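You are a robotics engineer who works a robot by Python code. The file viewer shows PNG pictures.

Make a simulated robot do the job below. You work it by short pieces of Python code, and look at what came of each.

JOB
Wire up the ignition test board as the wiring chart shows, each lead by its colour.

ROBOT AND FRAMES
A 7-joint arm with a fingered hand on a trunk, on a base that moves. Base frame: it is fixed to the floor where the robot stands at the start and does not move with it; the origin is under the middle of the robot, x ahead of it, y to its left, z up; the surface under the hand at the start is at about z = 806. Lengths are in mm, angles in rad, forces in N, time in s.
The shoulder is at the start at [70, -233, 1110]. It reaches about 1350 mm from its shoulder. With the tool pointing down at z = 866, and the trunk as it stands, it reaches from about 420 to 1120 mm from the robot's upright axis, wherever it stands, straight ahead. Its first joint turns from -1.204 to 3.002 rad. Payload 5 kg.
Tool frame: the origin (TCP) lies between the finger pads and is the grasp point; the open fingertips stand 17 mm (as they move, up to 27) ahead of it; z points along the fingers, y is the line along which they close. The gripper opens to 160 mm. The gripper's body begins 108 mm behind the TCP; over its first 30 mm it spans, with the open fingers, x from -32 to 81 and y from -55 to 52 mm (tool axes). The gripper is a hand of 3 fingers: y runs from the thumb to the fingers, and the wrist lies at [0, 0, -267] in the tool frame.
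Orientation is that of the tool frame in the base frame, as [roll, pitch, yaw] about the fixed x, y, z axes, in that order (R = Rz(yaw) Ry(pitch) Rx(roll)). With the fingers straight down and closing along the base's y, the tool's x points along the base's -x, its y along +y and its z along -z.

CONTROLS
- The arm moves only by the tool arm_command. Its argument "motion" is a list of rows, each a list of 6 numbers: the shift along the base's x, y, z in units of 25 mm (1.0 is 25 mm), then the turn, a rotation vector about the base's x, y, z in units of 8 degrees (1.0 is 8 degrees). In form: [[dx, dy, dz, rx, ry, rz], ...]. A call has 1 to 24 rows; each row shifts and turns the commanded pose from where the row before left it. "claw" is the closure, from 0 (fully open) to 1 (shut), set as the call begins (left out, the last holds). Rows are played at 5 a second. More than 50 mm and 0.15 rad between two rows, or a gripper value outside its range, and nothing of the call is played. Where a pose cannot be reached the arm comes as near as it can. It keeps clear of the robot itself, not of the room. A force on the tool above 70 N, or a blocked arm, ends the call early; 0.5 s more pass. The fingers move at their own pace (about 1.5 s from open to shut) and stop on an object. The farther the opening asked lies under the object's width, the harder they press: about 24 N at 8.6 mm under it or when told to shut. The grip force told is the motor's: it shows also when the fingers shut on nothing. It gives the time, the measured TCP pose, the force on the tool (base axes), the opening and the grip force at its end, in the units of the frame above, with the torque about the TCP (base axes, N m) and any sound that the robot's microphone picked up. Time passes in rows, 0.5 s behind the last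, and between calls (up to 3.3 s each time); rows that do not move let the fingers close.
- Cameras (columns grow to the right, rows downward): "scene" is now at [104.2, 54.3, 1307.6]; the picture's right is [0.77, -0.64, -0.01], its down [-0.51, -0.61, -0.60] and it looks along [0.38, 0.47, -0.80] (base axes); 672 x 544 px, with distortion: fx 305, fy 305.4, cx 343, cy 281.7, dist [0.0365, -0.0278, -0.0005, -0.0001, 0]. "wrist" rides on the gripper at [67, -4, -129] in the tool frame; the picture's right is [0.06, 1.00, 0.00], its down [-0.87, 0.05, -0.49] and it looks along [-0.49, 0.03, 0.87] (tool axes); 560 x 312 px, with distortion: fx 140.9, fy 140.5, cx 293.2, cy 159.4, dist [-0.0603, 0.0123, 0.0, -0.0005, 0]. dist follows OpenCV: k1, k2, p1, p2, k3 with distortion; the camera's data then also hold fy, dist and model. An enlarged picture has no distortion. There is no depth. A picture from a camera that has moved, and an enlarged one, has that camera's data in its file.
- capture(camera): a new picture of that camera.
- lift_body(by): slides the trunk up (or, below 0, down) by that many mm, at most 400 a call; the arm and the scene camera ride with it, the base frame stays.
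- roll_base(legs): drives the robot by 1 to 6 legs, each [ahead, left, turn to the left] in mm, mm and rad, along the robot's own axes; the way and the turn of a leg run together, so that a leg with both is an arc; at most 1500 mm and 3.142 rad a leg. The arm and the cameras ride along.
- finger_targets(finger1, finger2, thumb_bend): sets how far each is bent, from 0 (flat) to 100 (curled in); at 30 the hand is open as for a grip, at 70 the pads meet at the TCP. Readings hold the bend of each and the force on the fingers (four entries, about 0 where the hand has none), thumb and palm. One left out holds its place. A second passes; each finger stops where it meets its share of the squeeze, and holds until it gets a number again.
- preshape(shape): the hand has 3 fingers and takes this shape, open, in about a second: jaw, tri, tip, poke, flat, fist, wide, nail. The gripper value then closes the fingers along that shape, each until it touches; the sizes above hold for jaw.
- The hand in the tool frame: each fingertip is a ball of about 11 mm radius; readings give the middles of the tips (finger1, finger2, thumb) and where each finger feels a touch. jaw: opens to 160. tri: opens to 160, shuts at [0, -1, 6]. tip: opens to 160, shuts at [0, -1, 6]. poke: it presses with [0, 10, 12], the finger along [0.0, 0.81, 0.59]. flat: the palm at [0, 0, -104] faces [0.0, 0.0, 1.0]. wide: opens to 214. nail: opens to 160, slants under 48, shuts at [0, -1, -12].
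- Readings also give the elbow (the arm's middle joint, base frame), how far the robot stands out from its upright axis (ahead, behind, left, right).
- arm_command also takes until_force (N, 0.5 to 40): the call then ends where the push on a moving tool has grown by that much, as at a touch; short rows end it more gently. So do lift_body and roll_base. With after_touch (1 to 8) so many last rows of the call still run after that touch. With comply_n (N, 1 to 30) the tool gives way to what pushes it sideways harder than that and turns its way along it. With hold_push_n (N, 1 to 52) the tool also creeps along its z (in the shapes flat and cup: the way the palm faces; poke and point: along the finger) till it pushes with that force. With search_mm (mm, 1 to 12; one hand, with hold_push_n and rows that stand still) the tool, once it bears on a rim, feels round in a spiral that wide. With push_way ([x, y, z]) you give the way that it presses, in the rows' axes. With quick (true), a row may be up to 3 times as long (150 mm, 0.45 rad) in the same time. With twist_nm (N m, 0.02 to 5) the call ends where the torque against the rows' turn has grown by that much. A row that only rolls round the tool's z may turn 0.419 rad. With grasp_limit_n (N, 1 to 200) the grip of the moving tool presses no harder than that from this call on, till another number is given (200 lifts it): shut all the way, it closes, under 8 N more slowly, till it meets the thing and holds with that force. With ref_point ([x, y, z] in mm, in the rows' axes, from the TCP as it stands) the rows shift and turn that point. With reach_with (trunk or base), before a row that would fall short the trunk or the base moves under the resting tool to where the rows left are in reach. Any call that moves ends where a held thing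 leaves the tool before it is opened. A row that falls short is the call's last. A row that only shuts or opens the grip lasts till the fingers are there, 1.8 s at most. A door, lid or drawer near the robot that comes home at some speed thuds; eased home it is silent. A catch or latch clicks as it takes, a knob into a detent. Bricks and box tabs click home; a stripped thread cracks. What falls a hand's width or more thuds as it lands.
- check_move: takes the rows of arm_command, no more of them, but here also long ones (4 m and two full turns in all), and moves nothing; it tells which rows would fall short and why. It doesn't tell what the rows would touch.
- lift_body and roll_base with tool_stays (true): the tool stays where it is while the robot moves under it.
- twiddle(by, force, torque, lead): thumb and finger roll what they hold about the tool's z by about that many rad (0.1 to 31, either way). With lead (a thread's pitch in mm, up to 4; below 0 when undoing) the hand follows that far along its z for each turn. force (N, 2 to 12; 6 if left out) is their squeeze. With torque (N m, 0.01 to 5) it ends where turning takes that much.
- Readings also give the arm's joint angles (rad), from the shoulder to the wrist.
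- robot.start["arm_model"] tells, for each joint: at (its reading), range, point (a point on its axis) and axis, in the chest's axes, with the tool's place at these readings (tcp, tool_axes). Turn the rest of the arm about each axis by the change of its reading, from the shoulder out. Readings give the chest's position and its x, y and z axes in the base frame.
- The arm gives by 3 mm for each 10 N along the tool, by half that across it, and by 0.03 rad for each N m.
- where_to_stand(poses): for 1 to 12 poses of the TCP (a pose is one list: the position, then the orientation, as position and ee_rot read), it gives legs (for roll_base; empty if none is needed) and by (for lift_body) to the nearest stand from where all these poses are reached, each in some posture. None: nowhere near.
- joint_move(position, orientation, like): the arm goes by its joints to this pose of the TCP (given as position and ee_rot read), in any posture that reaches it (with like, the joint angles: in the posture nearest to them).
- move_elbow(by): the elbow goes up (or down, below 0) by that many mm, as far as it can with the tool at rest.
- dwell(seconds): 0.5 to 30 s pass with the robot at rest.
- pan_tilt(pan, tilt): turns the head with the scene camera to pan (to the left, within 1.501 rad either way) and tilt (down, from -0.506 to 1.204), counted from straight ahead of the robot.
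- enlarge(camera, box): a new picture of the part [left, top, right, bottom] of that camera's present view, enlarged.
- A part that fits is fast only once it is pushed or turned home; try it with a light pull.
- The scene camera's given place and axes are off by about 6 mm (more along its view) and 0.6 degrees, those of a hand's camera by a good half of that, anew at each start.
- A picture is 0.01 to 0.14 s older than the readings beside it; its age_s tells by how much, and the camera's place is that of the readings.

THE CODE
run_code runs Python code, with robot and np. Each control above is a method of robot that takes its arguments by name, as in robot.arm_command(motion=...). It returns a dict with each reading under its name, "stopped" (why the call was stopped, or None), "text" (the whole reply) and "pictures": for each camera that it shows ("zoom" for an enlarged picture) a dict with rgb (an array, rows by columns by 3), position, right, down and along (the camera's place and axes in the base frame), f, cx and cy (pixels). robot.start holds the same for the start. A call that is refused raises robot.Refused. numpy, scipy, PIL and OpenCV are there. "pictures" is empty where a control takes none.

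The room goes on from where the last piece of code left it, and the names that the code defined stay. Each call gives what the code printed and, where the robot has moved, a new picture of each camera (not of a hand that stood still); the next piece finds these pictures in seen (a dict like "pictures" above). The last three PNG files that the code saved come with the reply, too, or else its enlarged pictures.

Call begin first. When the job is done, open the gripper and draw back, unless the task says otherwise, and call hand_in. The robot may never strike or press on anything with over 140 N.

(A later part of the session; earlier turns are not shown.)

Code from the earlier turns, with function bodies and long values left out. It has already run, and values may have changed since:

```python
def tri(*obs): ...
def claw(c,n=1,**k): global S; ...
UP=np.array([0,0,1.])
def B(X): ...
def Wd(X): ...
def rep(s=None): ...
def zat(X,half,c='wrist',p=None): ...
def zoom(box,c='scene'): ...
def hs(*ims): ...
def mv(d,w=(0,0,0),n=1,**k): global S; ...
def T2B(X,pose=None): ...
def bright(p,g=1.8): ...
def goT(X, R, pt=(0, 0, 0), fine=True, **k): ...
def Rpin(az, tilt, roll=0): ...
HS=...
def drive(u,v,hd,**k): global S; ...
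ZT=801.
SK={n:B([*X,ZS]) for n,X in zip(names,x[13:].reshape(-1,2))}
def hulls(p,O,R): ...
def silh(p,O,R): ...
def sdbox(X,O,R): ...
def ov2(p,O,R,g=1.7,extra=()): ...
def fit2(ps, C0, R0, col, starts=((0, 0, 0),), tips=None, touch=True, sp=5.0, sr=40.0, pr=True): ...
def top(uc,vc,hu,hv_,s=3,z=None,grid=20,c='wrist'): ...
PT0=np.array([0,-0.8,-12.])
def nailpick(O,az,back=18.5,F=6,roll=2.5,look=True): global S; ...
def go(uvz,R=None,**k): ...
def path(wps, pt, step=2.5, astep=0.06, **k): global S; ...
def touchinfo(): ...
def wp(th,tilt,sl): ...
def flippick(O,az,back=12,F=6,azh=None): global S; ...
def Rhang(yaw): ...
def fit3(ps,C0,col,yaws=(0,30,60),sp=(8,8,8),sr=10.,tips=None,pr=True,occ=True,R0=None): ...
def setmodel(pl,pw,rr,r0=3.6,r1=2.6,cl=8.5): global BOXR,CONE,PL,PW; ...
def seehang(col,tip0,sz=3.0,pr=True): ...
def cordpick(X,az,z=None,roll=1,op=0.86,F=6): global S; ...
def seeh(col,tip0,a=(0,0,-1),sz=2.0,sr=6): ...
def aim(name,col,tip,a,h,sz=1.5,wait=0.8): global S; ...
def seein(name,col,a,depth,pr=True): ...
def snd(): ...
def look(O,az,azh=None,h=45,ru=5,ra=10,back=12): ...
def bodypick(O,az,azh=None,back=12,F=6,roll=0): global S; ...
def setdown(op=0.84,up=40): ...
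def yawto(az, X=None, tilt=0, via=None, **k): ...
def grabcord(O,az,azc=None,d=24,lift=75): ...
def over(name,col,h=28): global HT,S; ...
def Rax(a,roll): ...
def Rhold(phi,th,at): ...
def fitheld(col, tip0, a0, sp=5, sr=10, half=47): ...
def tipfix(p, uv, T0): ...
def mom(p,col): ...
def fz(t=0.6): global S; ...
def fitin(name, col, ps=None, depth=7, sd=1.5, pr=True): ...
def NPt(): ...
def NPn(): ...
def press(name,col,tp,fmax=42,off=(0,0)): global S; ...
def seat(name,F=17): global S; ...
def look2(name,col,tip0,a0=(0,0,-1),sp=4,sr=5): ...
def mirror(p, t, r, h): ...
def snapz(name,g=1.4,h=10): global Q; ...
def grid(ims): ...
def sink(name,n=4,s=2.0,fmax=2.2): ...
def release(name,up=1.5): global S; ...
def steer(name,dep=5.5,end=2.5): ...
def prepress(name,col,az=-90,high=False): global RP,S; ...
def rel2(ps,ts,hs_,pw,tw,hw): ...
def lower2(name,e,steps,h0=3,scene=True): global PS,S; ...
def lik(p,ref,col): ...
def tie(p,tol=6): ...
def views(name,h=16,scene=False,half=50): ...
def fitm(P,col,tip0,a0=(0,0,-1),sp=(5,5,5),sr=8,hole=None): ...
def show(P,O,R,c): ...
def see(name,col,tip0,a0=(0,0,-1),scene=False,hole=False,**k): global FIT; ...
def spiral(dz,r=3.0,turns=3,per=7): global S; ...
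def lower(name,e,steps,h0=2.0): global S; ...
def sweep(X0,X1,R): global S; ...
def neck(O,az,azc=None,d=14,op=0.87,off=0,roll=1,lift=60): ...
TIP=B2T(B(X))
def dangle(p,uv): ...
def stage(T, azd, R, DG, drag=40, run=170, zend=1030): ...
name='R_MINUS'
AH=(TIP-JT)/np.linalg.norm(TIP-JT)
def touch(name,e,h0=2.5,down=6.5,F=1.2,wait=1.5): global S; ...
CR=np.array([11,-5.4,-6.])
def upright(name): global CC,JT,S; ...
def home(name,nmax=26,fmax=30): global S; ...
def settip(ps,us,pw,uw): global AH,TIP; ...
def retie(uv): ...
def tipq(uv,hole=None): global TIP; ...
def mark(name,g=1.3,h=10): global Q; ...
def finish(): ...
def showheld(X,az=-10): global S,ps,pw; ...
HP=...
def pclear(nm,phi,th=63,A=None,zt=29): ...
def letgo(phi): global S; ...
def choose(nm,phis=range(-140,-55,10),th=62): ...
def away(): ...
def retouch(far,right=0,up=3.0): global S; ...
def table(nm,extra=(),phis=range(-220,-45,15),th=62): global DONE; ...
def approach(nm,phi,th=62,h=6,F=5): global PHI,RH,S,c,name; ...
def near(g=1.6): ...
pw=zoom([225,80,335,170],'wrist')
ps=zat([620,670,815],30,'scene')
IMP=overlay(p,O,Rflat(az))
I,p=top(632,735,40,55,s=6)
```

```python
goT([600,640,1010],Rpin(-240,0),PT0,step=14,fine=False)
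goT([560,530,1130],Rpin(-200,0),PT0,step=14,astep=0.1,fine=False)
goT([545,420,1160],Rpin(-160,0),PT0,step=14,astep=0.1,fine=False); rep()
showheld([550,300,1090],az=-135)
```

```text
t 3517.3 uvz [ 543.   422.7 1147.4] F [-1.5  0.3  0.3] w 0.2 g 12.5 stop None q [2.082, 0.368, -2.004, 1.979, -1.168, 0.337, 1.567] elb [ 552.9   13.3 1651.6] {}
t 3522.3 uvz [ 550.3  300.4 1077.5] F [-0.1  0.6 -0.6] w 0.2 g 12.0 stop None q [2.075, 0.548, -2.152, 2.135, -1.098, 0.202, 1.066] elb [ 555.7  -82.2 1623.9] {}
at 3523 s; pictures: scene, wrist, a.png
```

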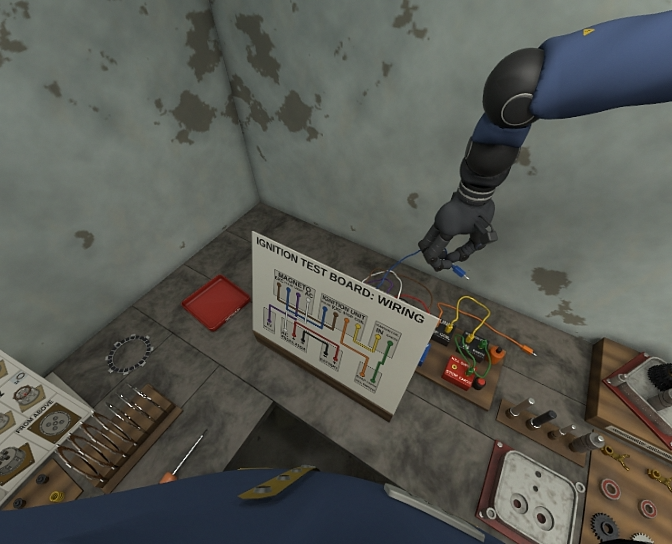

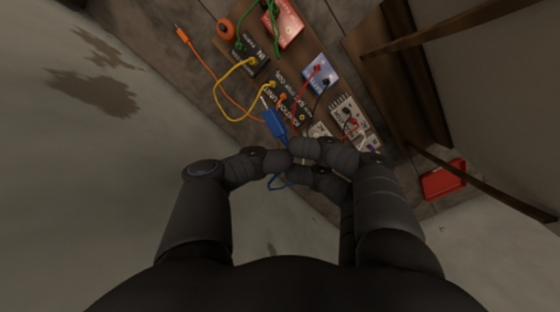

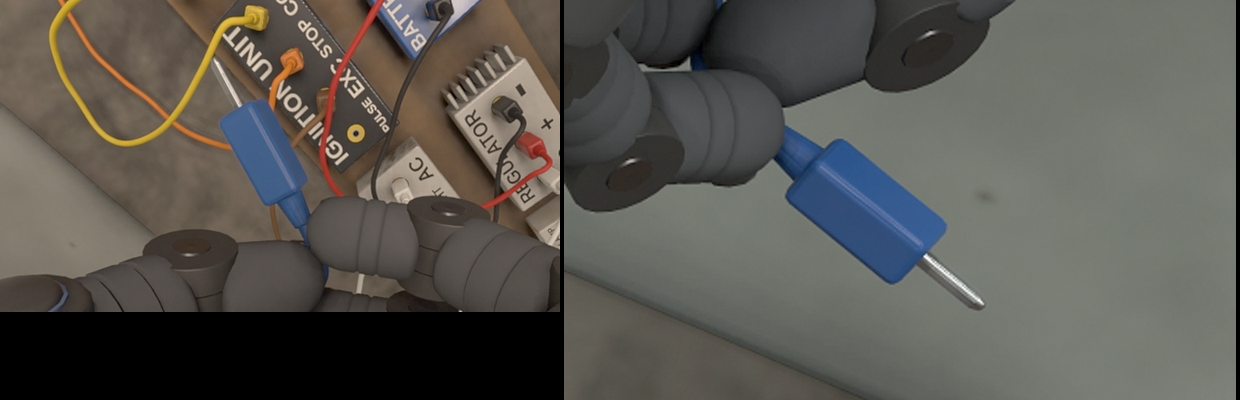

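```python
settip(ps,(420,307),pw,(214,58))
choose('I_PULSE',range(-110,-75,5),60)
approach('I_PULSE',-95,th=60)
```

```text
held tip [ 53.9 -30.3   1.6] [1.1 1.1] 50.20718756251552
-110 [(7, 'I_EXC', 2), (11, 'I_STOP', 3)] (68, 'top', 9)
-105 [(10, 'I_EXC', 2), (16, 'I_STOP', 3)] (68, 'top', 9)
-100 [(12, 'I_EXC', 4), (22, 'I_STOP', 3)] (68, 'top', 9)
-95 [(14, 'I_EXC', 4), (25, 'I_COIL', 0)] (68, 'top', 9)
-90 [(15, 'I_EXC', 6), (19, 'I_COIL', 0)] (68, 'top', 9)
-85 [(13, 'C_IN', 0), (14, 'I_EXC', 6)] (68, 'top', 9)
-80 [(8, 'C_IN', 0), (12, 'I_COIL', 0)] (68, 'top', 9)
(69, 'top', 9) cam [500.2 200.5 898.2]
stop None
t 3536.6 uvz [545.3 356.7 907.2] F [-1.  -0.3 -0.5] w 0.2 g 11.5 stop None q [1.41, 1.002, -2.162, 2.105, 0.082, -0.094, 0.08] elb [ 502.7 -305.6 1325.2] {'top': (87, 'hand'), 'shafts': (117, 'wrist')}
[265. 103.] [263. 131.] []
at 3537 s; pictures: scene, wrist, a.png
```

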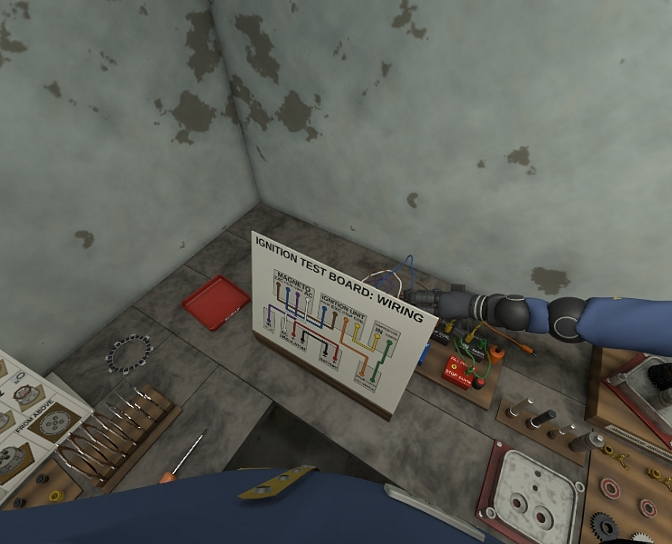

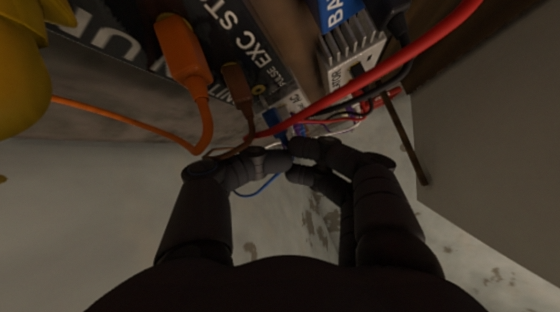

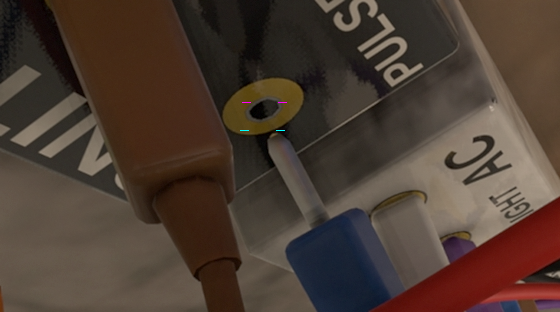

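```python
e=tipq((273,135),(264,108)); e=e-away()*2.5; touch(name,e); near()
```

```text
off [0.5 2.3 0. ]
TIP [ 53.4 -28.8   1.9] e [-0.3 -1.8  5.6]
[265. 108.] [270. 129.] []
tip z [ 1.2  3.1 -1. ] True [0.3 0.3 0.1]
[265. 107.] [262. 106.] []
at 3543 s; pictures: scene, wrist, a.png
```

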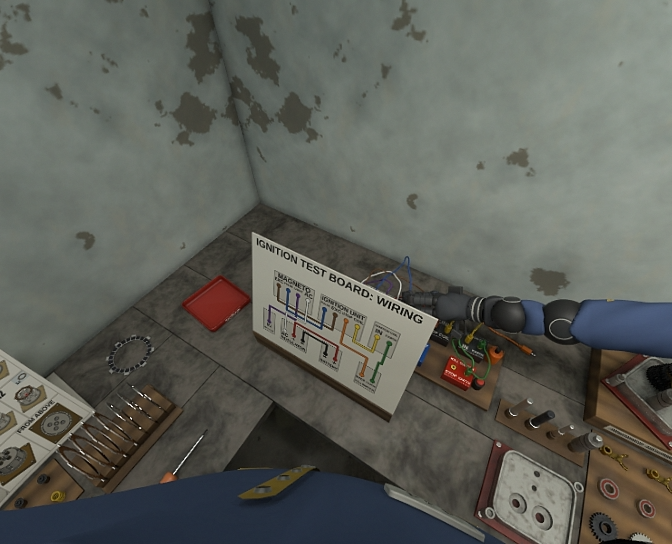

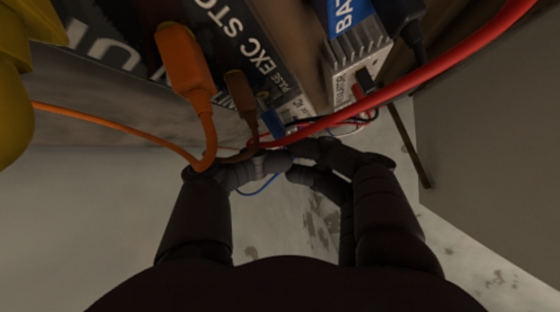

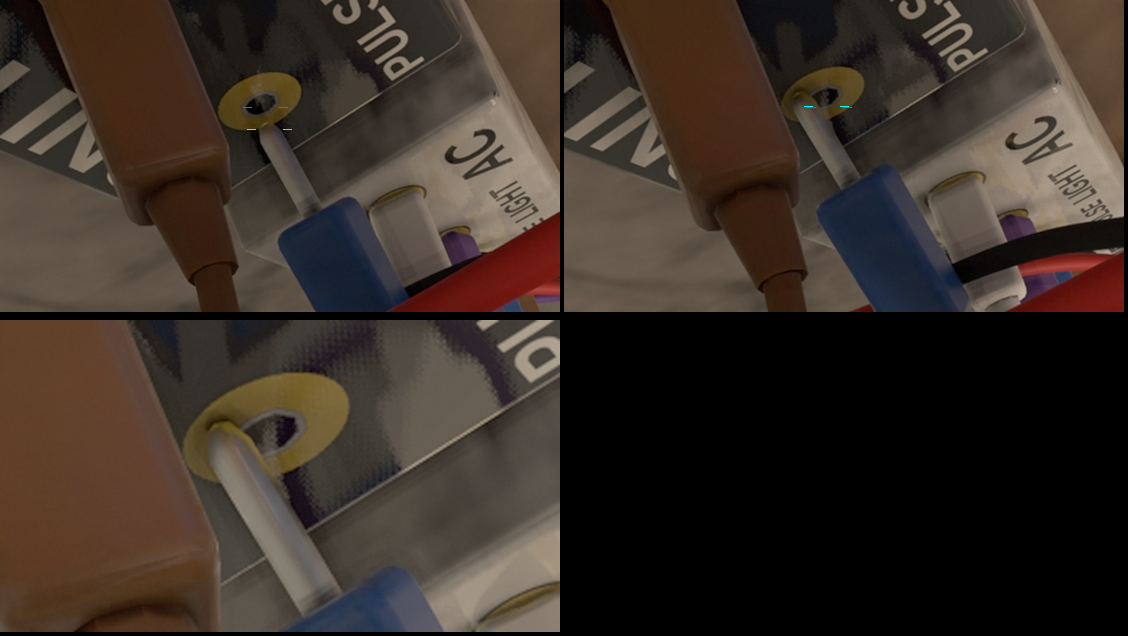

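```python
mv([0,0,2.5],n=3); S=robot.dwell(seconds=1.5); mark(name).save('a.png'); near(); print(T2B(TIP)-SK[name])
```

```text
[265. 107.] [263. 129.] []
[2.8 3.7 2. ]
at 3546 s; pictures: scene, wrist, a.png
```

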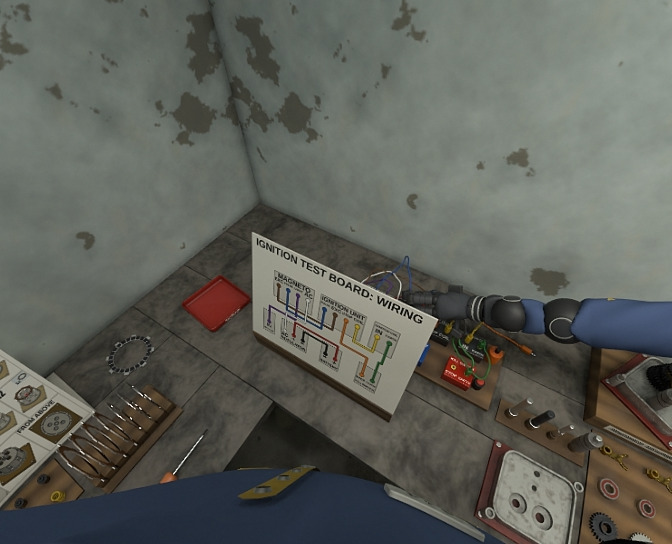

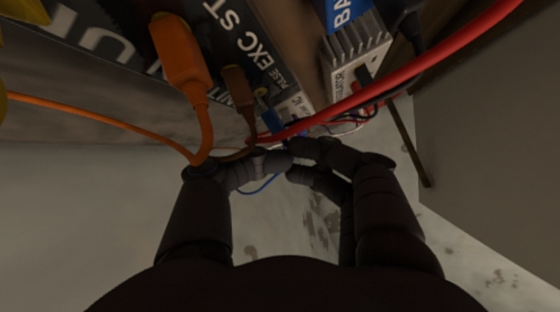

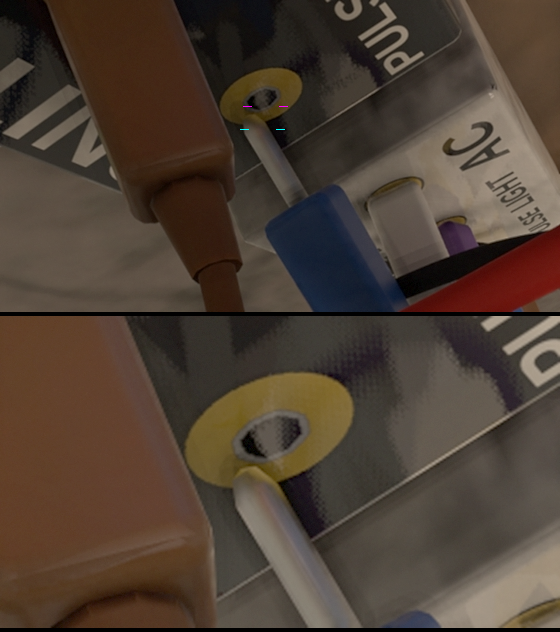

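```python
retouch(1.3,2.8,up=1.0); near()
```

```text
[267. 107.] [282. 118.] []
tip [-0.6  5.  -1.5] False [0.1 0.  0.2]
[266. 106.] [277. 100.] []
at 3552 s; pictures: scene, wrist, a.png
```

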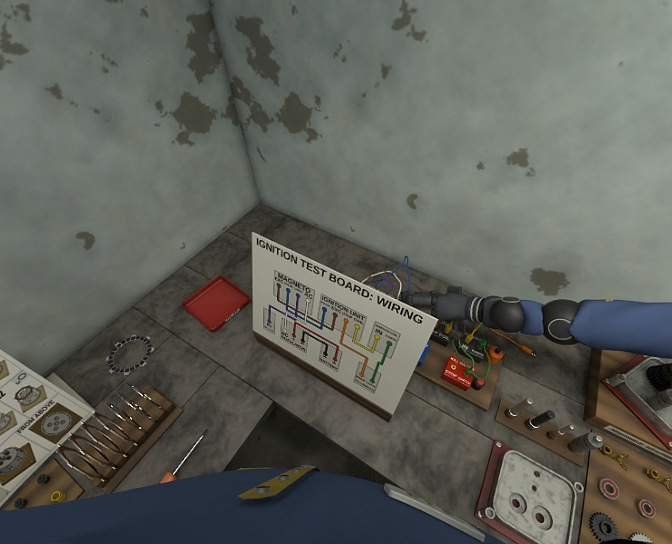

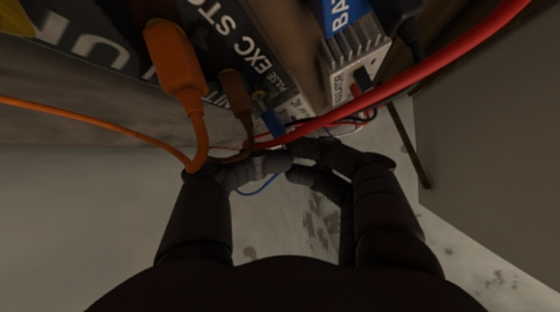

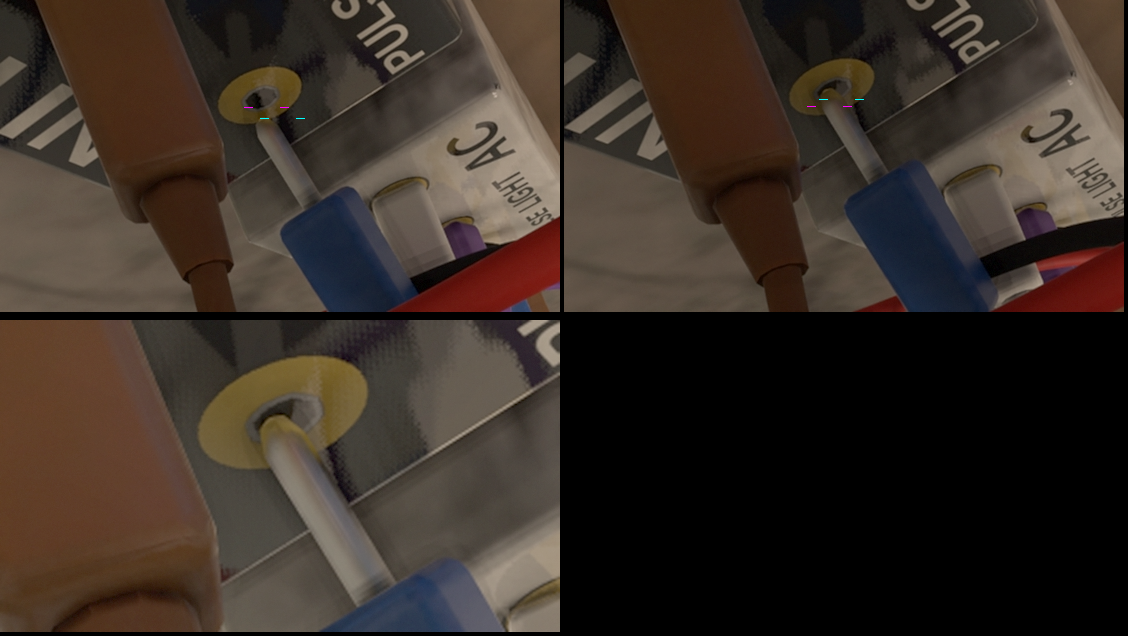

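```python
a=away(); mv(np.cross(UP,a)*0.8,n=2); mv([0,0,-2.5],n=6,until_force=1.5); print(T2B(TIP)-SK[name],bool(S['stopped']),fz()); mark(name).save('a.png'); near()
```

```text
[-1.   6.6 -4.1] True [0.2 0.6 2. ]
[264. 107.] [275.  87.] []
at 3555 s; pictures: scene, wrist, a.png
```

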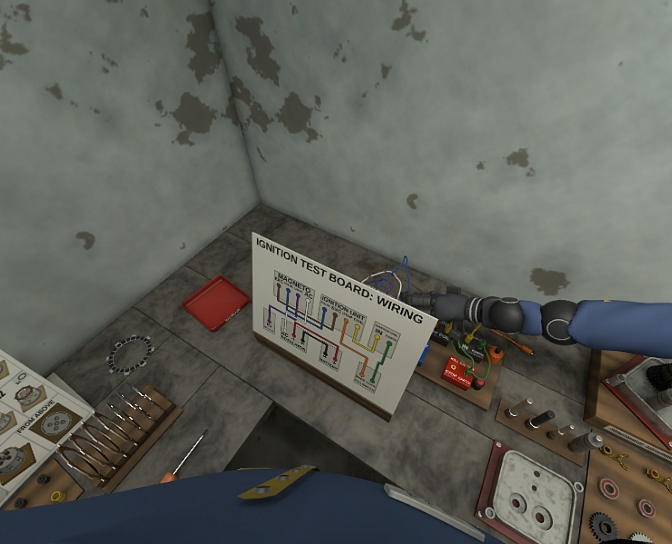

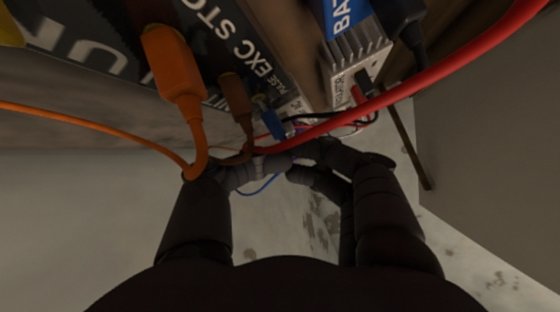

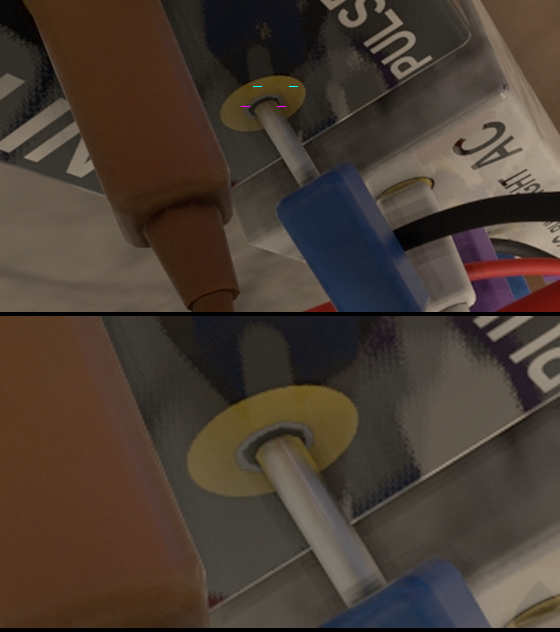

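```python
I=finish()
```

```text
JT [12.6 -6.3 -5.9] r0 [ 1.  20.2 40.3] [-0.5 15.7 41.4]F2.9 [ 2.2 11.8 42.9]F2.9 [-1.9  9.4 43.7]F1.3 [ 1.9  4.8 44.2]F2.0 [ 0.4 -0.7 43.9]F1.1
I_PULSE SNAP 43/3 40/3 39/5 38/7 38/7 36/7 35/9 33/8 seat 8 [ 0.6  0.2 30.5] [0.1 0.4 8. ]
up [-0.4 -0.4 -0.5] None
t 3583.0 uvz [537.3 323.4 978.6] F [-0.4 -0.4 -0.5] w 87.2 g 0.1 stop None q [1.881, 0.513, -2.108, 2.096, -1.11, 0.049, 0.904] elb [ 592.8  -52.2 1527.9] {'wall': (85, 'upper')}
at 3583 s; pictures: scene, wrist, a.png
```

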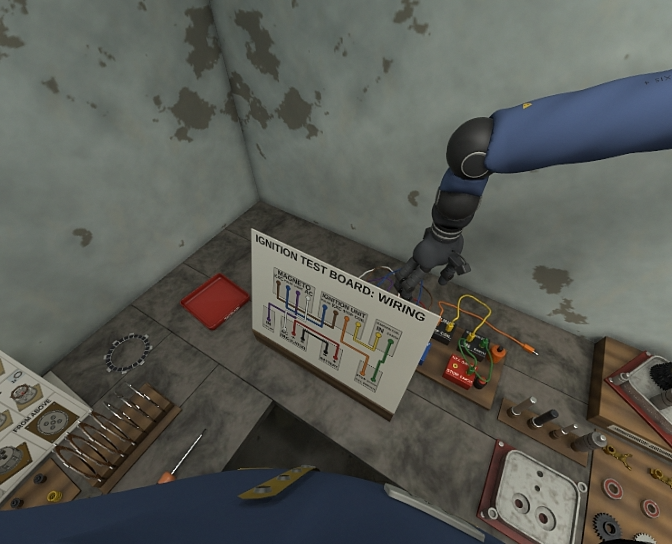

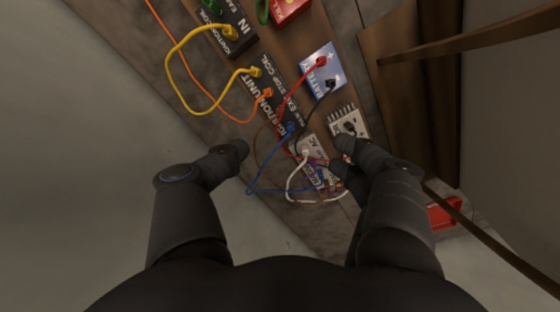

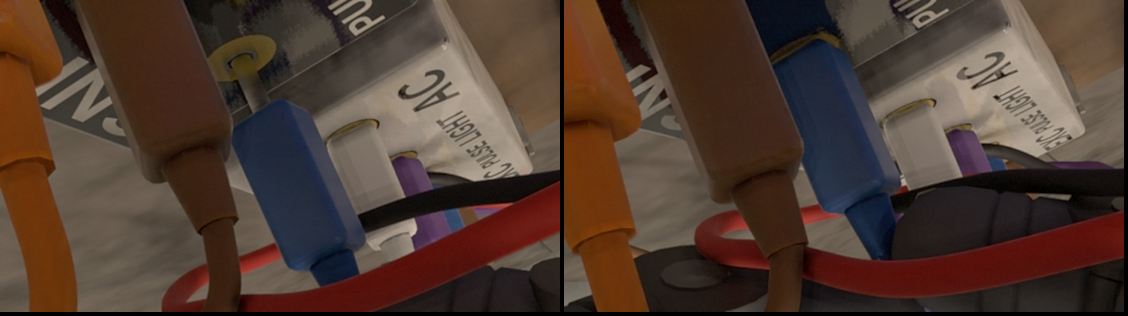

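```python
mv([0,0,70],n=4); claw(0.87,3); col='orange'
drive(-200,211,20,tool_stays=True)
yawto(-100,[600,70,1010]); rep()
p1=zat([425,-40,870],60,'scene'); p2=zat([425,-40,870],70,'wrist'); hs(bright(p2,1.4),bright(p1,1.3)).save('b.png')
I,p=top(620,40,70,110,s=4); I.save('a.png')
```

```text
(array([-199.6,  209.4]), np.float64(19.613712609055195)) None
t 3593.3 uvz [599.1  71.5 997.5] F [ 0.2 -0.3  0.8] w 20.6 g 0.1 stop None q [1.981, 0.927, -2.25, 1.908, -1.169, 0.113, -0.131] elb [ 411.8 -278.8 1520.9] {'wall': (74, 'hand')}
at 3593 s; pictures: scene, wrist, b.png, a.png
```

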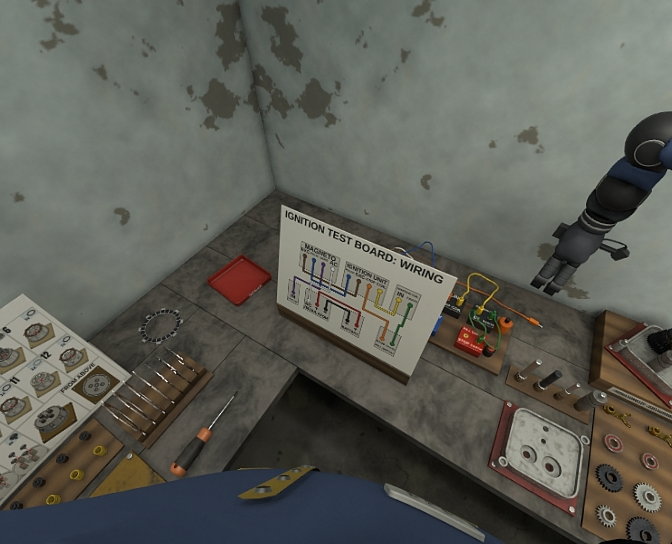

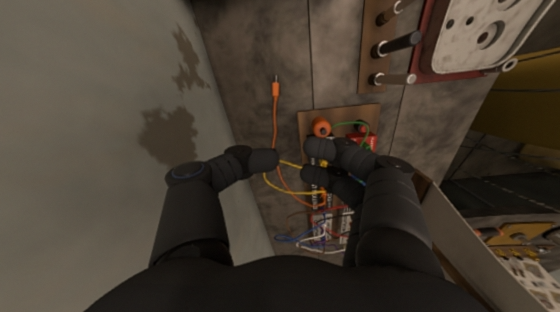

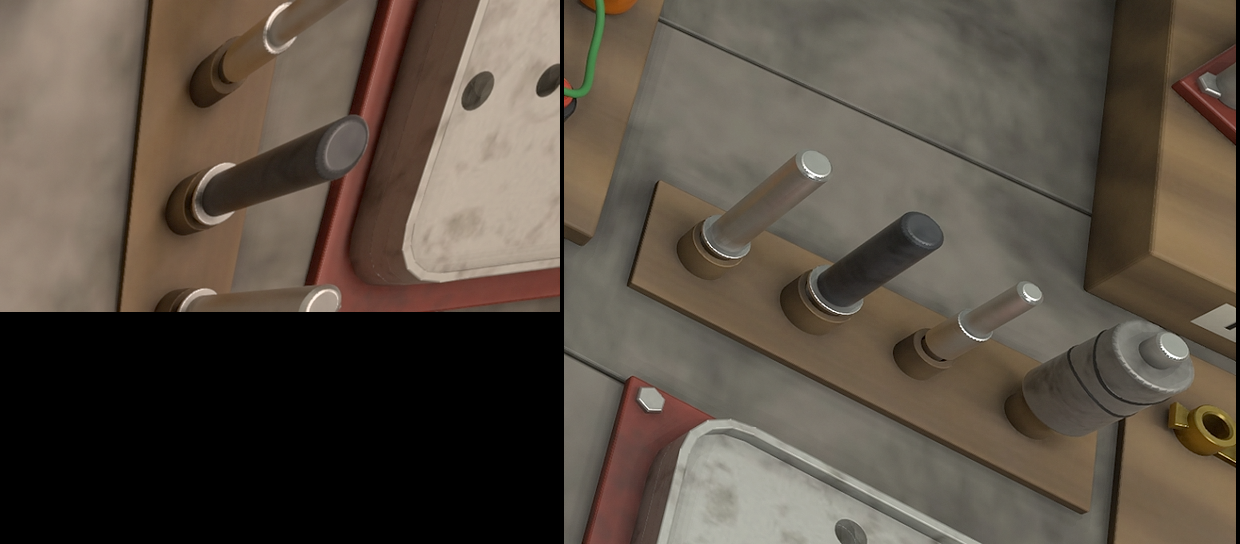

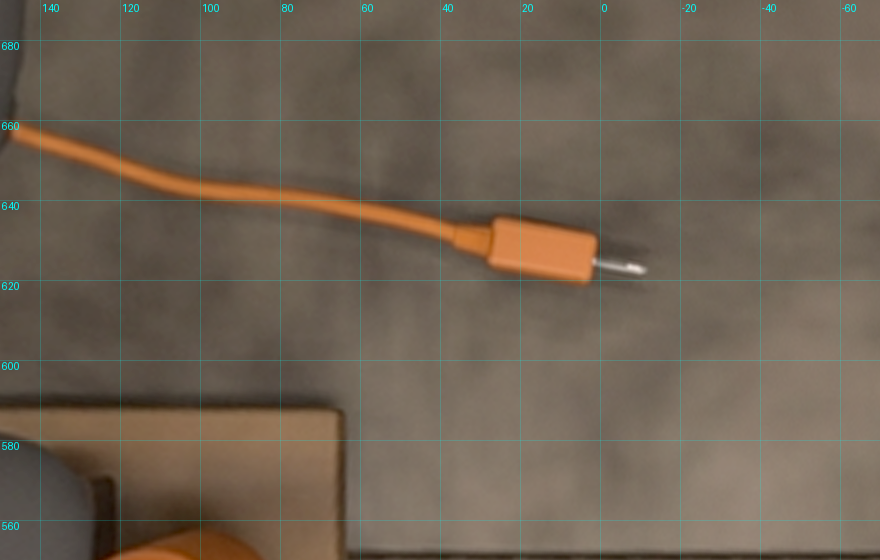

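```python
SH=[]
for a,b in (((251,164),(323,301)),((359,231),(345,145))):
    X,res=tri((p1,a),(p2,b)); SH.append(B(X)); print(B(X),res)
O,az=look(np.array([625,2,807.]),-100,-103,back=40)
I,p=top(628,40,45,60,s=5); hs(IMP,I).save('a.png'); rep()
```

```text
[425.4  15.  914.3] [1. 1.]
[424.9 -32.2 904.4] [0.2 0.2]
plug [624.    1.5 807. ] -99.5 86
t 3596.1 uvz [630.5  39.9 845.1] F [-1.5  0.1 -0.4] w 20.6 g 0.1 stop None q [1.677, 0.932, -2.157, 1.724, -1.075, -0.021, -0.23] elb [ 429.  -268.3 1417.4] {'wall': (43, 'hand'), 'top': (75, 'hand'), 'shafts': (100, 'hand')}
at 3596 s; pictures: scene, wrist, a.png
```

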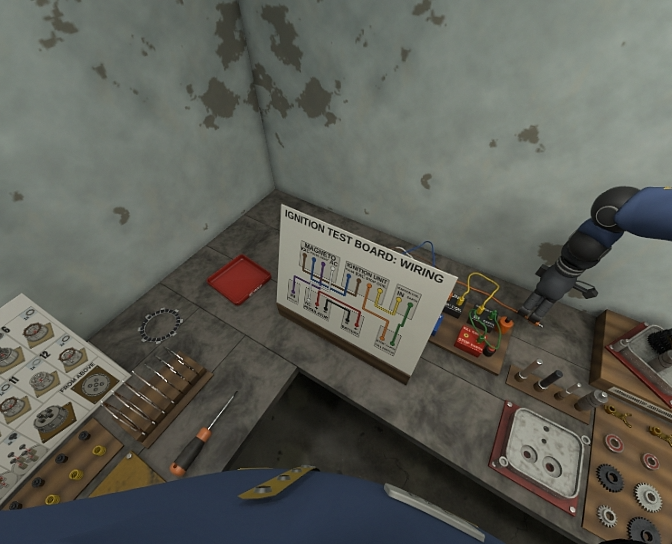

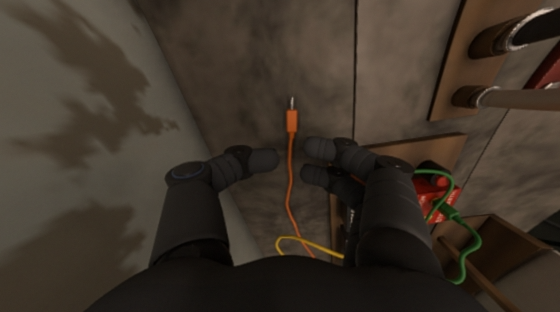

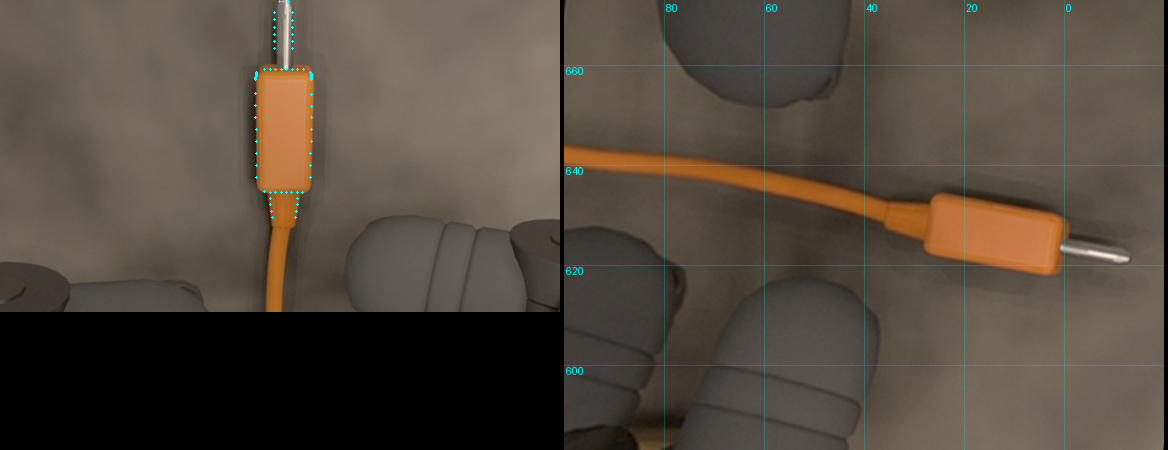

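```python
cordpick([638.5,47.8],-103,ZT,roll=4,op=0.87,F=12); mv([0,0,16],n=2); mv([5,10,44],n=6); bright(zoom([235,100,345,190],'wrist'),1.7).save('b.png'); rep()
```

```text
down 1.0
shut 0.0 [[15.1, 4.5, -10.6], [-15.4, 5.1, -11.4], [0.2, -10.9, -13.0]] [[13.4, -3.5, -7.7], None, [0.1, -12.1, -0.8]] [2.1, 0.0, 0.0, 0.0, 3.4, 0.1]
t 3605.5 uvz [639.5  57.5 859.9] F [ 0.5 -1.  -0.2] w 0.0 g 5.0 stop None q [1.679, 0.897, -2.14, 1.66, -1.101, 0.082, -0.251] elb [ 436.2 -253.5 1426. ] {'wall': (30, 'hand'), 'top': (87, 'hand'), 'shafts': (115, 'hand')}
at 3606 s; pictures: scene, wrist, b.png
```

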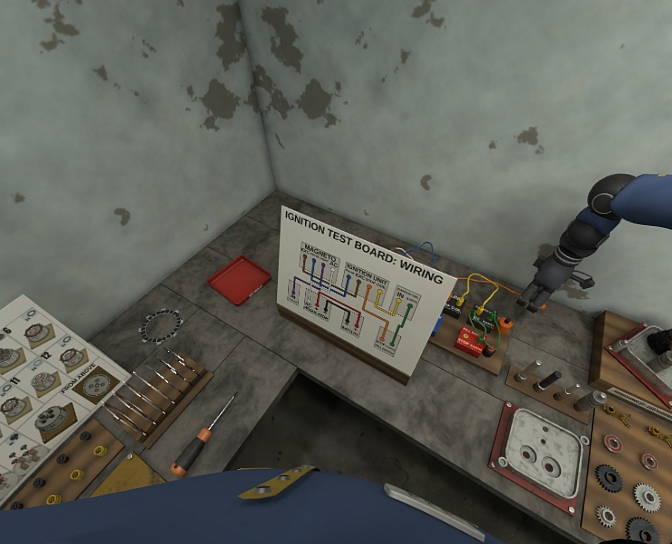

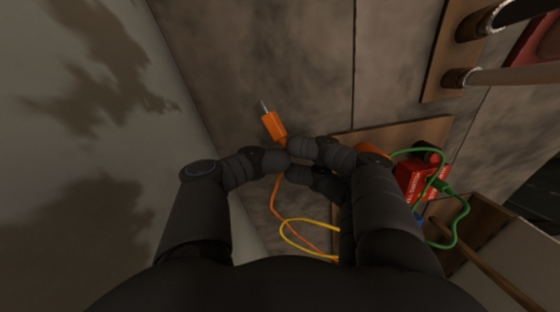

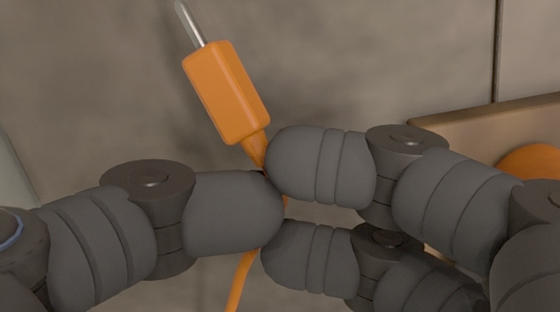

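```python
R=Rpin(-103,0)
goT([655,70,980],R,PT0,step=12,fine=False); goT([655,170,1100],R,PT0,step=10,fine=False); print(B(S['force'])); goT([645,290,1150],R,PT0,step=10,fine=False); S=robot.dwell(seconds=1); rep()
p=zat([590,220,980],90,'scene'); bright(p,1.3).save('a.png')
```

```text
[-0.1 -0.6 -0.8]
t 3616.7 uvz [ 643.8  287.4 1138.5] F [ 0.3  0.  -1. ] w 0.0 g 5.3 stop None q [2.03, 0.571, -2.079, 1.677, -1.283, 0.347, 0.061] elb [ 457.4  -96.9 1597.9] {'wall': (31, 'hand')}
at 3617 s; pictures: scene, wrist, a.png
```

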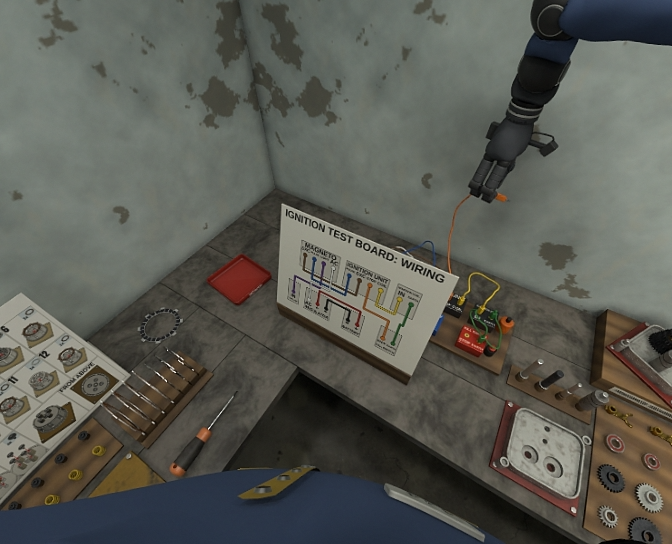

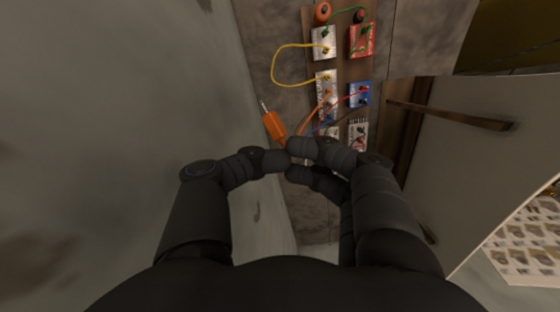

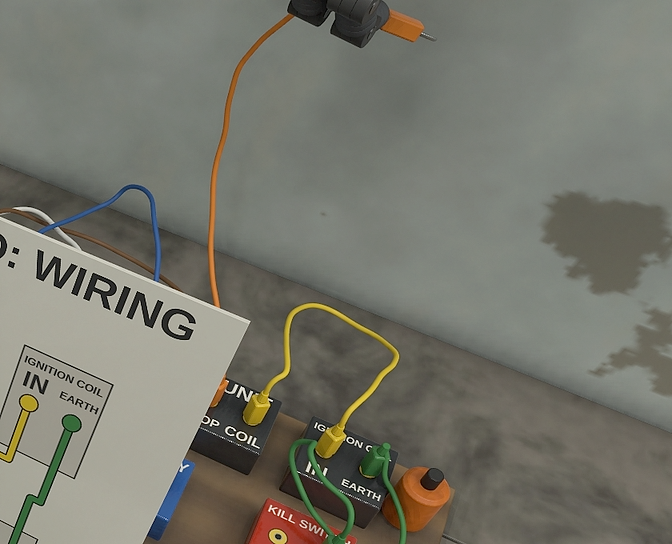

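```python
goT([540,250,1150],Rpin(-120,0),PT0,step=12,fine=False)
showheld([490,150,1070],az=-135)
```

```text
t 3623.2 uvz [ 489.1  150.7 1056.1] F [-0.1 -0.3 -0.1] w 0.0 g 5.0 stop None q [2.025, 0.864, -2.14, 2.159, -1.234, 0.124, 0.785] elb [ 417.1 -245.5 1559. ] {'chart': (95, 'hand')}
at 3623 s; pictures: scene, wrist, a.png
```

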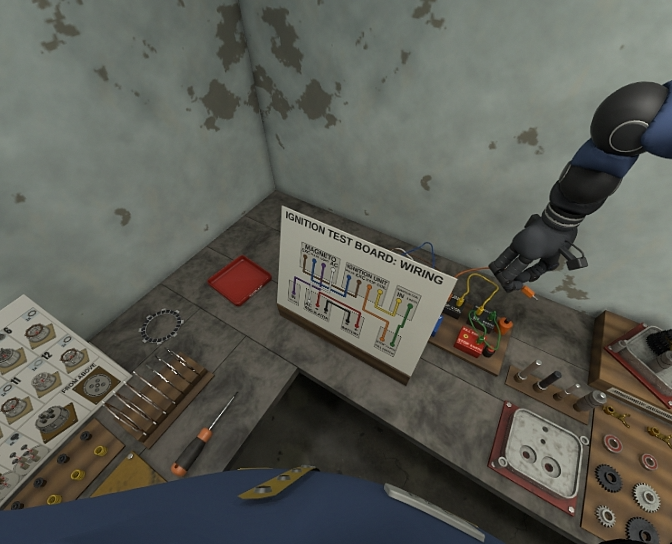

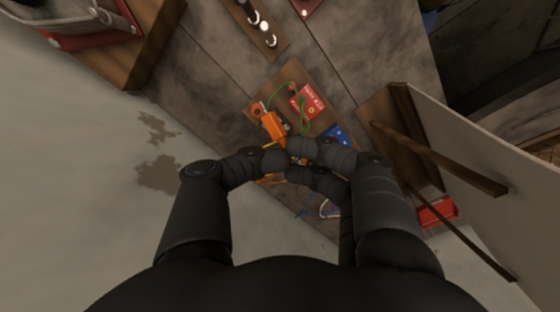

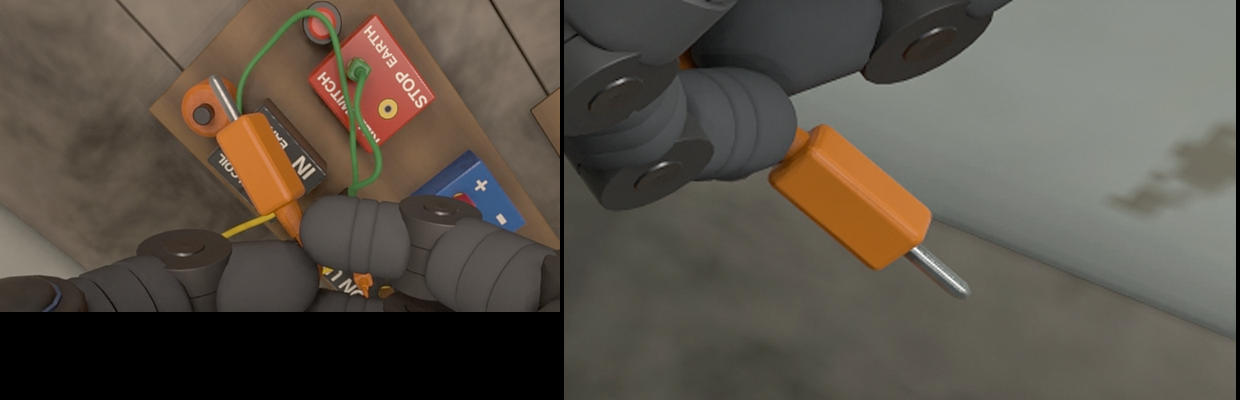

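```python
settip(ps,(404,295),pw,(212,76))
SHF=[(425.4,15,915,9),(425,-32,905,10),(425,-80,910,9),(425,-128,925,20)]
def sclear(phi,th,zt=29):
    R=Rhold(phi,th,AH); P=np.r_[HS,HP]; X=B(Wd(SK['K_STOP']+[0,0,zt])+(P[:,:3]-CR)@R.T); o=[]
    for u,v,z,r in SHF+[(450,105,860,13)]:
        dh=np.maximum(np.hypot(X[:,0]-u,X[:,1]-v)-r,0); d=np.hypot(dh,np.maximum(X[:,2]-z,0))-P[:,3]; o.append((round(float(d.min())),int(d.argmin())))
    return o
for th in (62,56,52):
    for phi in (-115,-110,-105,-100,-95):
        print(th,phi,sclear(phi,th),pclear('K_STOP',phi,th)[0])
```

```text
held tip [ 51.  -30.3   1.9] [0.3 0.3] 47.7580482218233
62 -115 [(13, 3), (55, 2), (75, 0), (81, 0), (9, 9)] [(3, 'K_EARTH', 2), (16, 'button', 3)]
62 -110 [(10, 3), (48, 2), (65, 0), (69, 0), (12, 9)] [(6, 'K_EARTH', 2), (19, 'button', 3)]
62 -105 [(10, 3), (43, 2), (57, 0), (60, 0), (16, 9)] [(9, 'K_EARTH', 2), (23, 'button', 3)]
62 -100 [(12, 3), (41, 2), (52, 0), (54, 0), (20, 9)] [(12, 'K_EARTH', 2), (27, 'button', 3)]
62 -95 [(8, 10), (41, 2), (51, 0), (52, 0), (25, 9)] [(14, 'K_EARTH', 4), (26, 'C_EARTH', 3)]
56 -115 [(24, 3), (68, 3), (96, 0), (102, 0), (14, 9)] [(4, 'K_EARTH', 2), (20, 'button', 3)]
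56 -110 [(22, 3), (65, 2), (88, 0), (93, 0), (17, 9)] [(7, 'K_EARTH', 2), (23, 'button', 3)]
56 -105 [(22, 3), (61, 2), (82, 0), (86, 0), (20, 9)] [(9, 'K_EARTH', 2), (27, 'button', 3)]
56 -100 [(20, 10), (59, 2), (78, 0), (81, 0), (24, 9)] [(12, 'K_EARTH', 2), (29, 'coil', 3)]
56 -95 [(10, 10), (54, 10), (77, 0), (80, 0), (28, 9)] [(14, 'K_EARTH', 4), (26, 'coil', 3)]
52 -115 [(32, 3), (76, 3), (111, 0), (117, 0), (17, 9)] [(4, 'K_EARTH', 2), (23, 'button', 3)]
52 -110 [(31, 3), (75, 3), (103, 0), (109, 0), (20, 9)] [(7, 'K_EARTH', 2), (26, 'button', 3)]
52 -105 [(31, 3), (72, 10), (98, 0), (103, 0), (23, 9)] [(10, 'K_EARTH', 2), (30, 'button', 3)]
52 -100 [(21, 10), (63, 10), (95, 0), (99, 0), (27, 9)] [(12, 'K_EARTH', 2), (29, 'coil', 3)]
52 -95 [(12, 10), (57, 10), (94, 0), (98, 0), (31, 9)] [(15, 'K_EARTH', 4), (27, 'coil', 3)]
at 3623 s; pictures: none, as the robot has not moved
```

```python
approach('K_STOP',-103,th=57,F=4)
```

```text
(9, 'shafts', 3) cam [389.7  57.3 905.8]
stop None
t 3633.3 uvz [455.7 205.3 905.8] F [0.6 0.1 0.2] w 0.0 g 4.9 stop None q [1.368, 1.286, -2.126, 2.162, 0.0, -0.044, 0.045] elb [ 292.6 -422.2 1348.3] {'chart': (100, 'hand'), 'top': (86, 'hand'), 'shafts': (29, 'hand')}
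[269. 113.] [279. 140.] []
at 3633 s; pictures: scene, wrist, a.png
```

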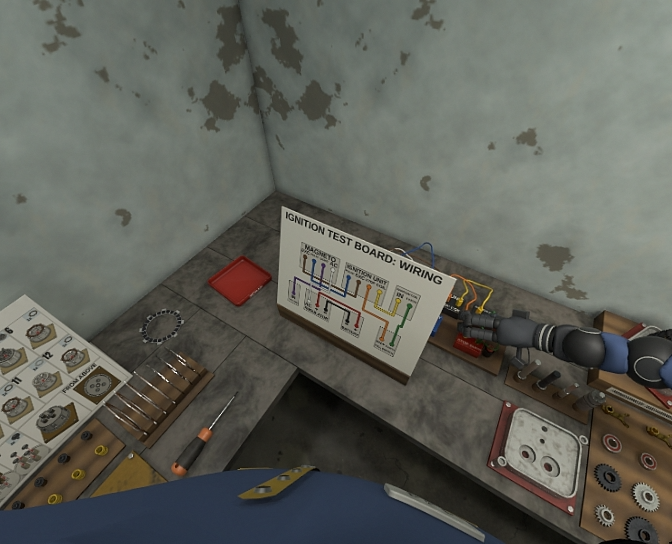

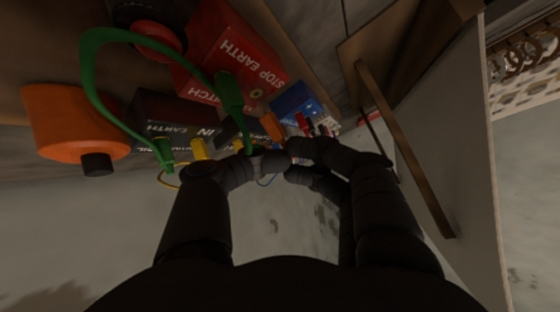

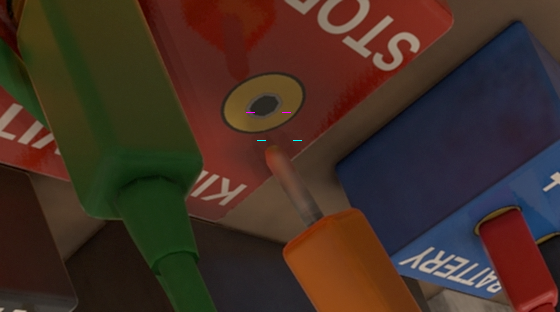

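```python
e=tipq((269,143),(264,105)); e=e-away()*2.5; touch(name,e); near()
```

```text
off [-0.4  0.4  0. ]
TIP [ 50.5 -31.8   1.5] e [ 1.  -1.6  6.9]
[267. 103.] [278. 116.] []
tip z [-0.6  1.2  0.6] True [-0.   0.4  1.6]
[264. 103.] [270. 107.] []
at 3639 s; pictures: scene, wrist, a.png
```

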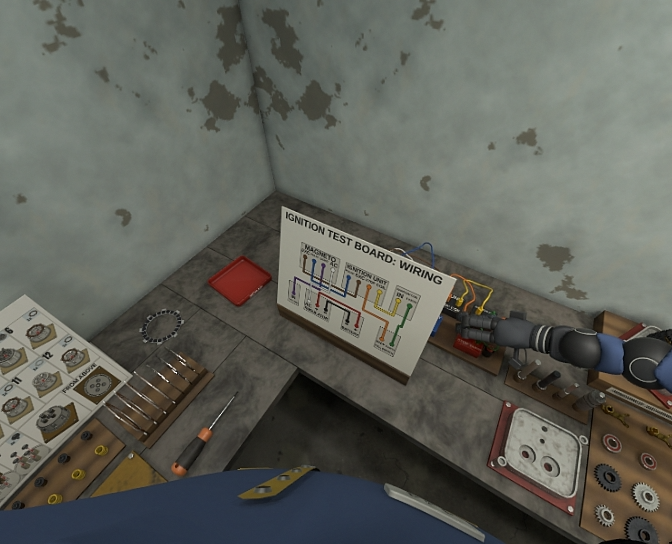

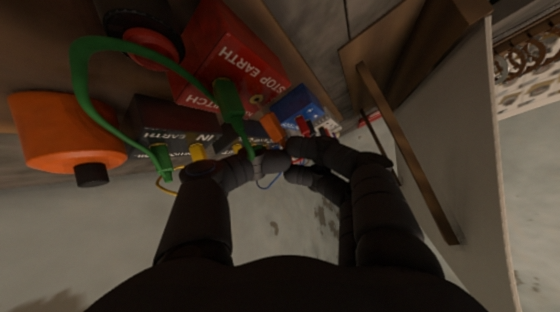

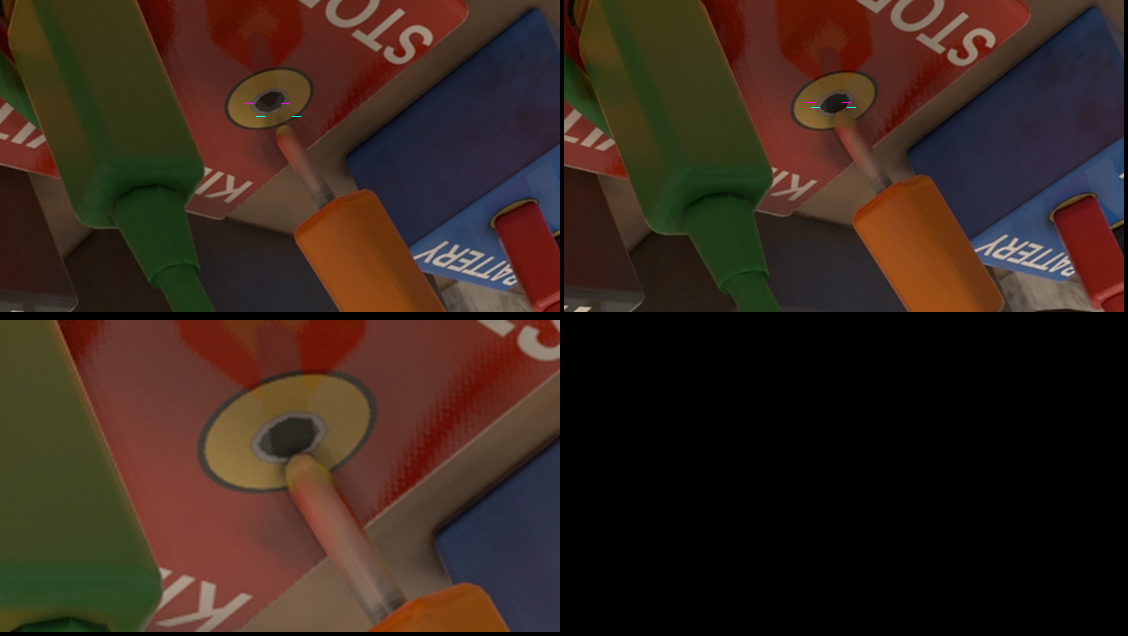

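```python
mv([0,0,-3.5],n=8,until_force=2); print(T2B(TIP)-SK[name],bool(S['stopped']),fz(),S['finger forces']); mark(name).save('a.png'); near()
```

```text
[ 0.1  1.7 -1. ] True [-0.1  0.9  2.4] [1.5, 0.0, 0.1, 0.0, 0.3, 0.1]
[265. 103.] [266. 101.] []
at 3641 s; pictures: scene, wrist, a.png
```

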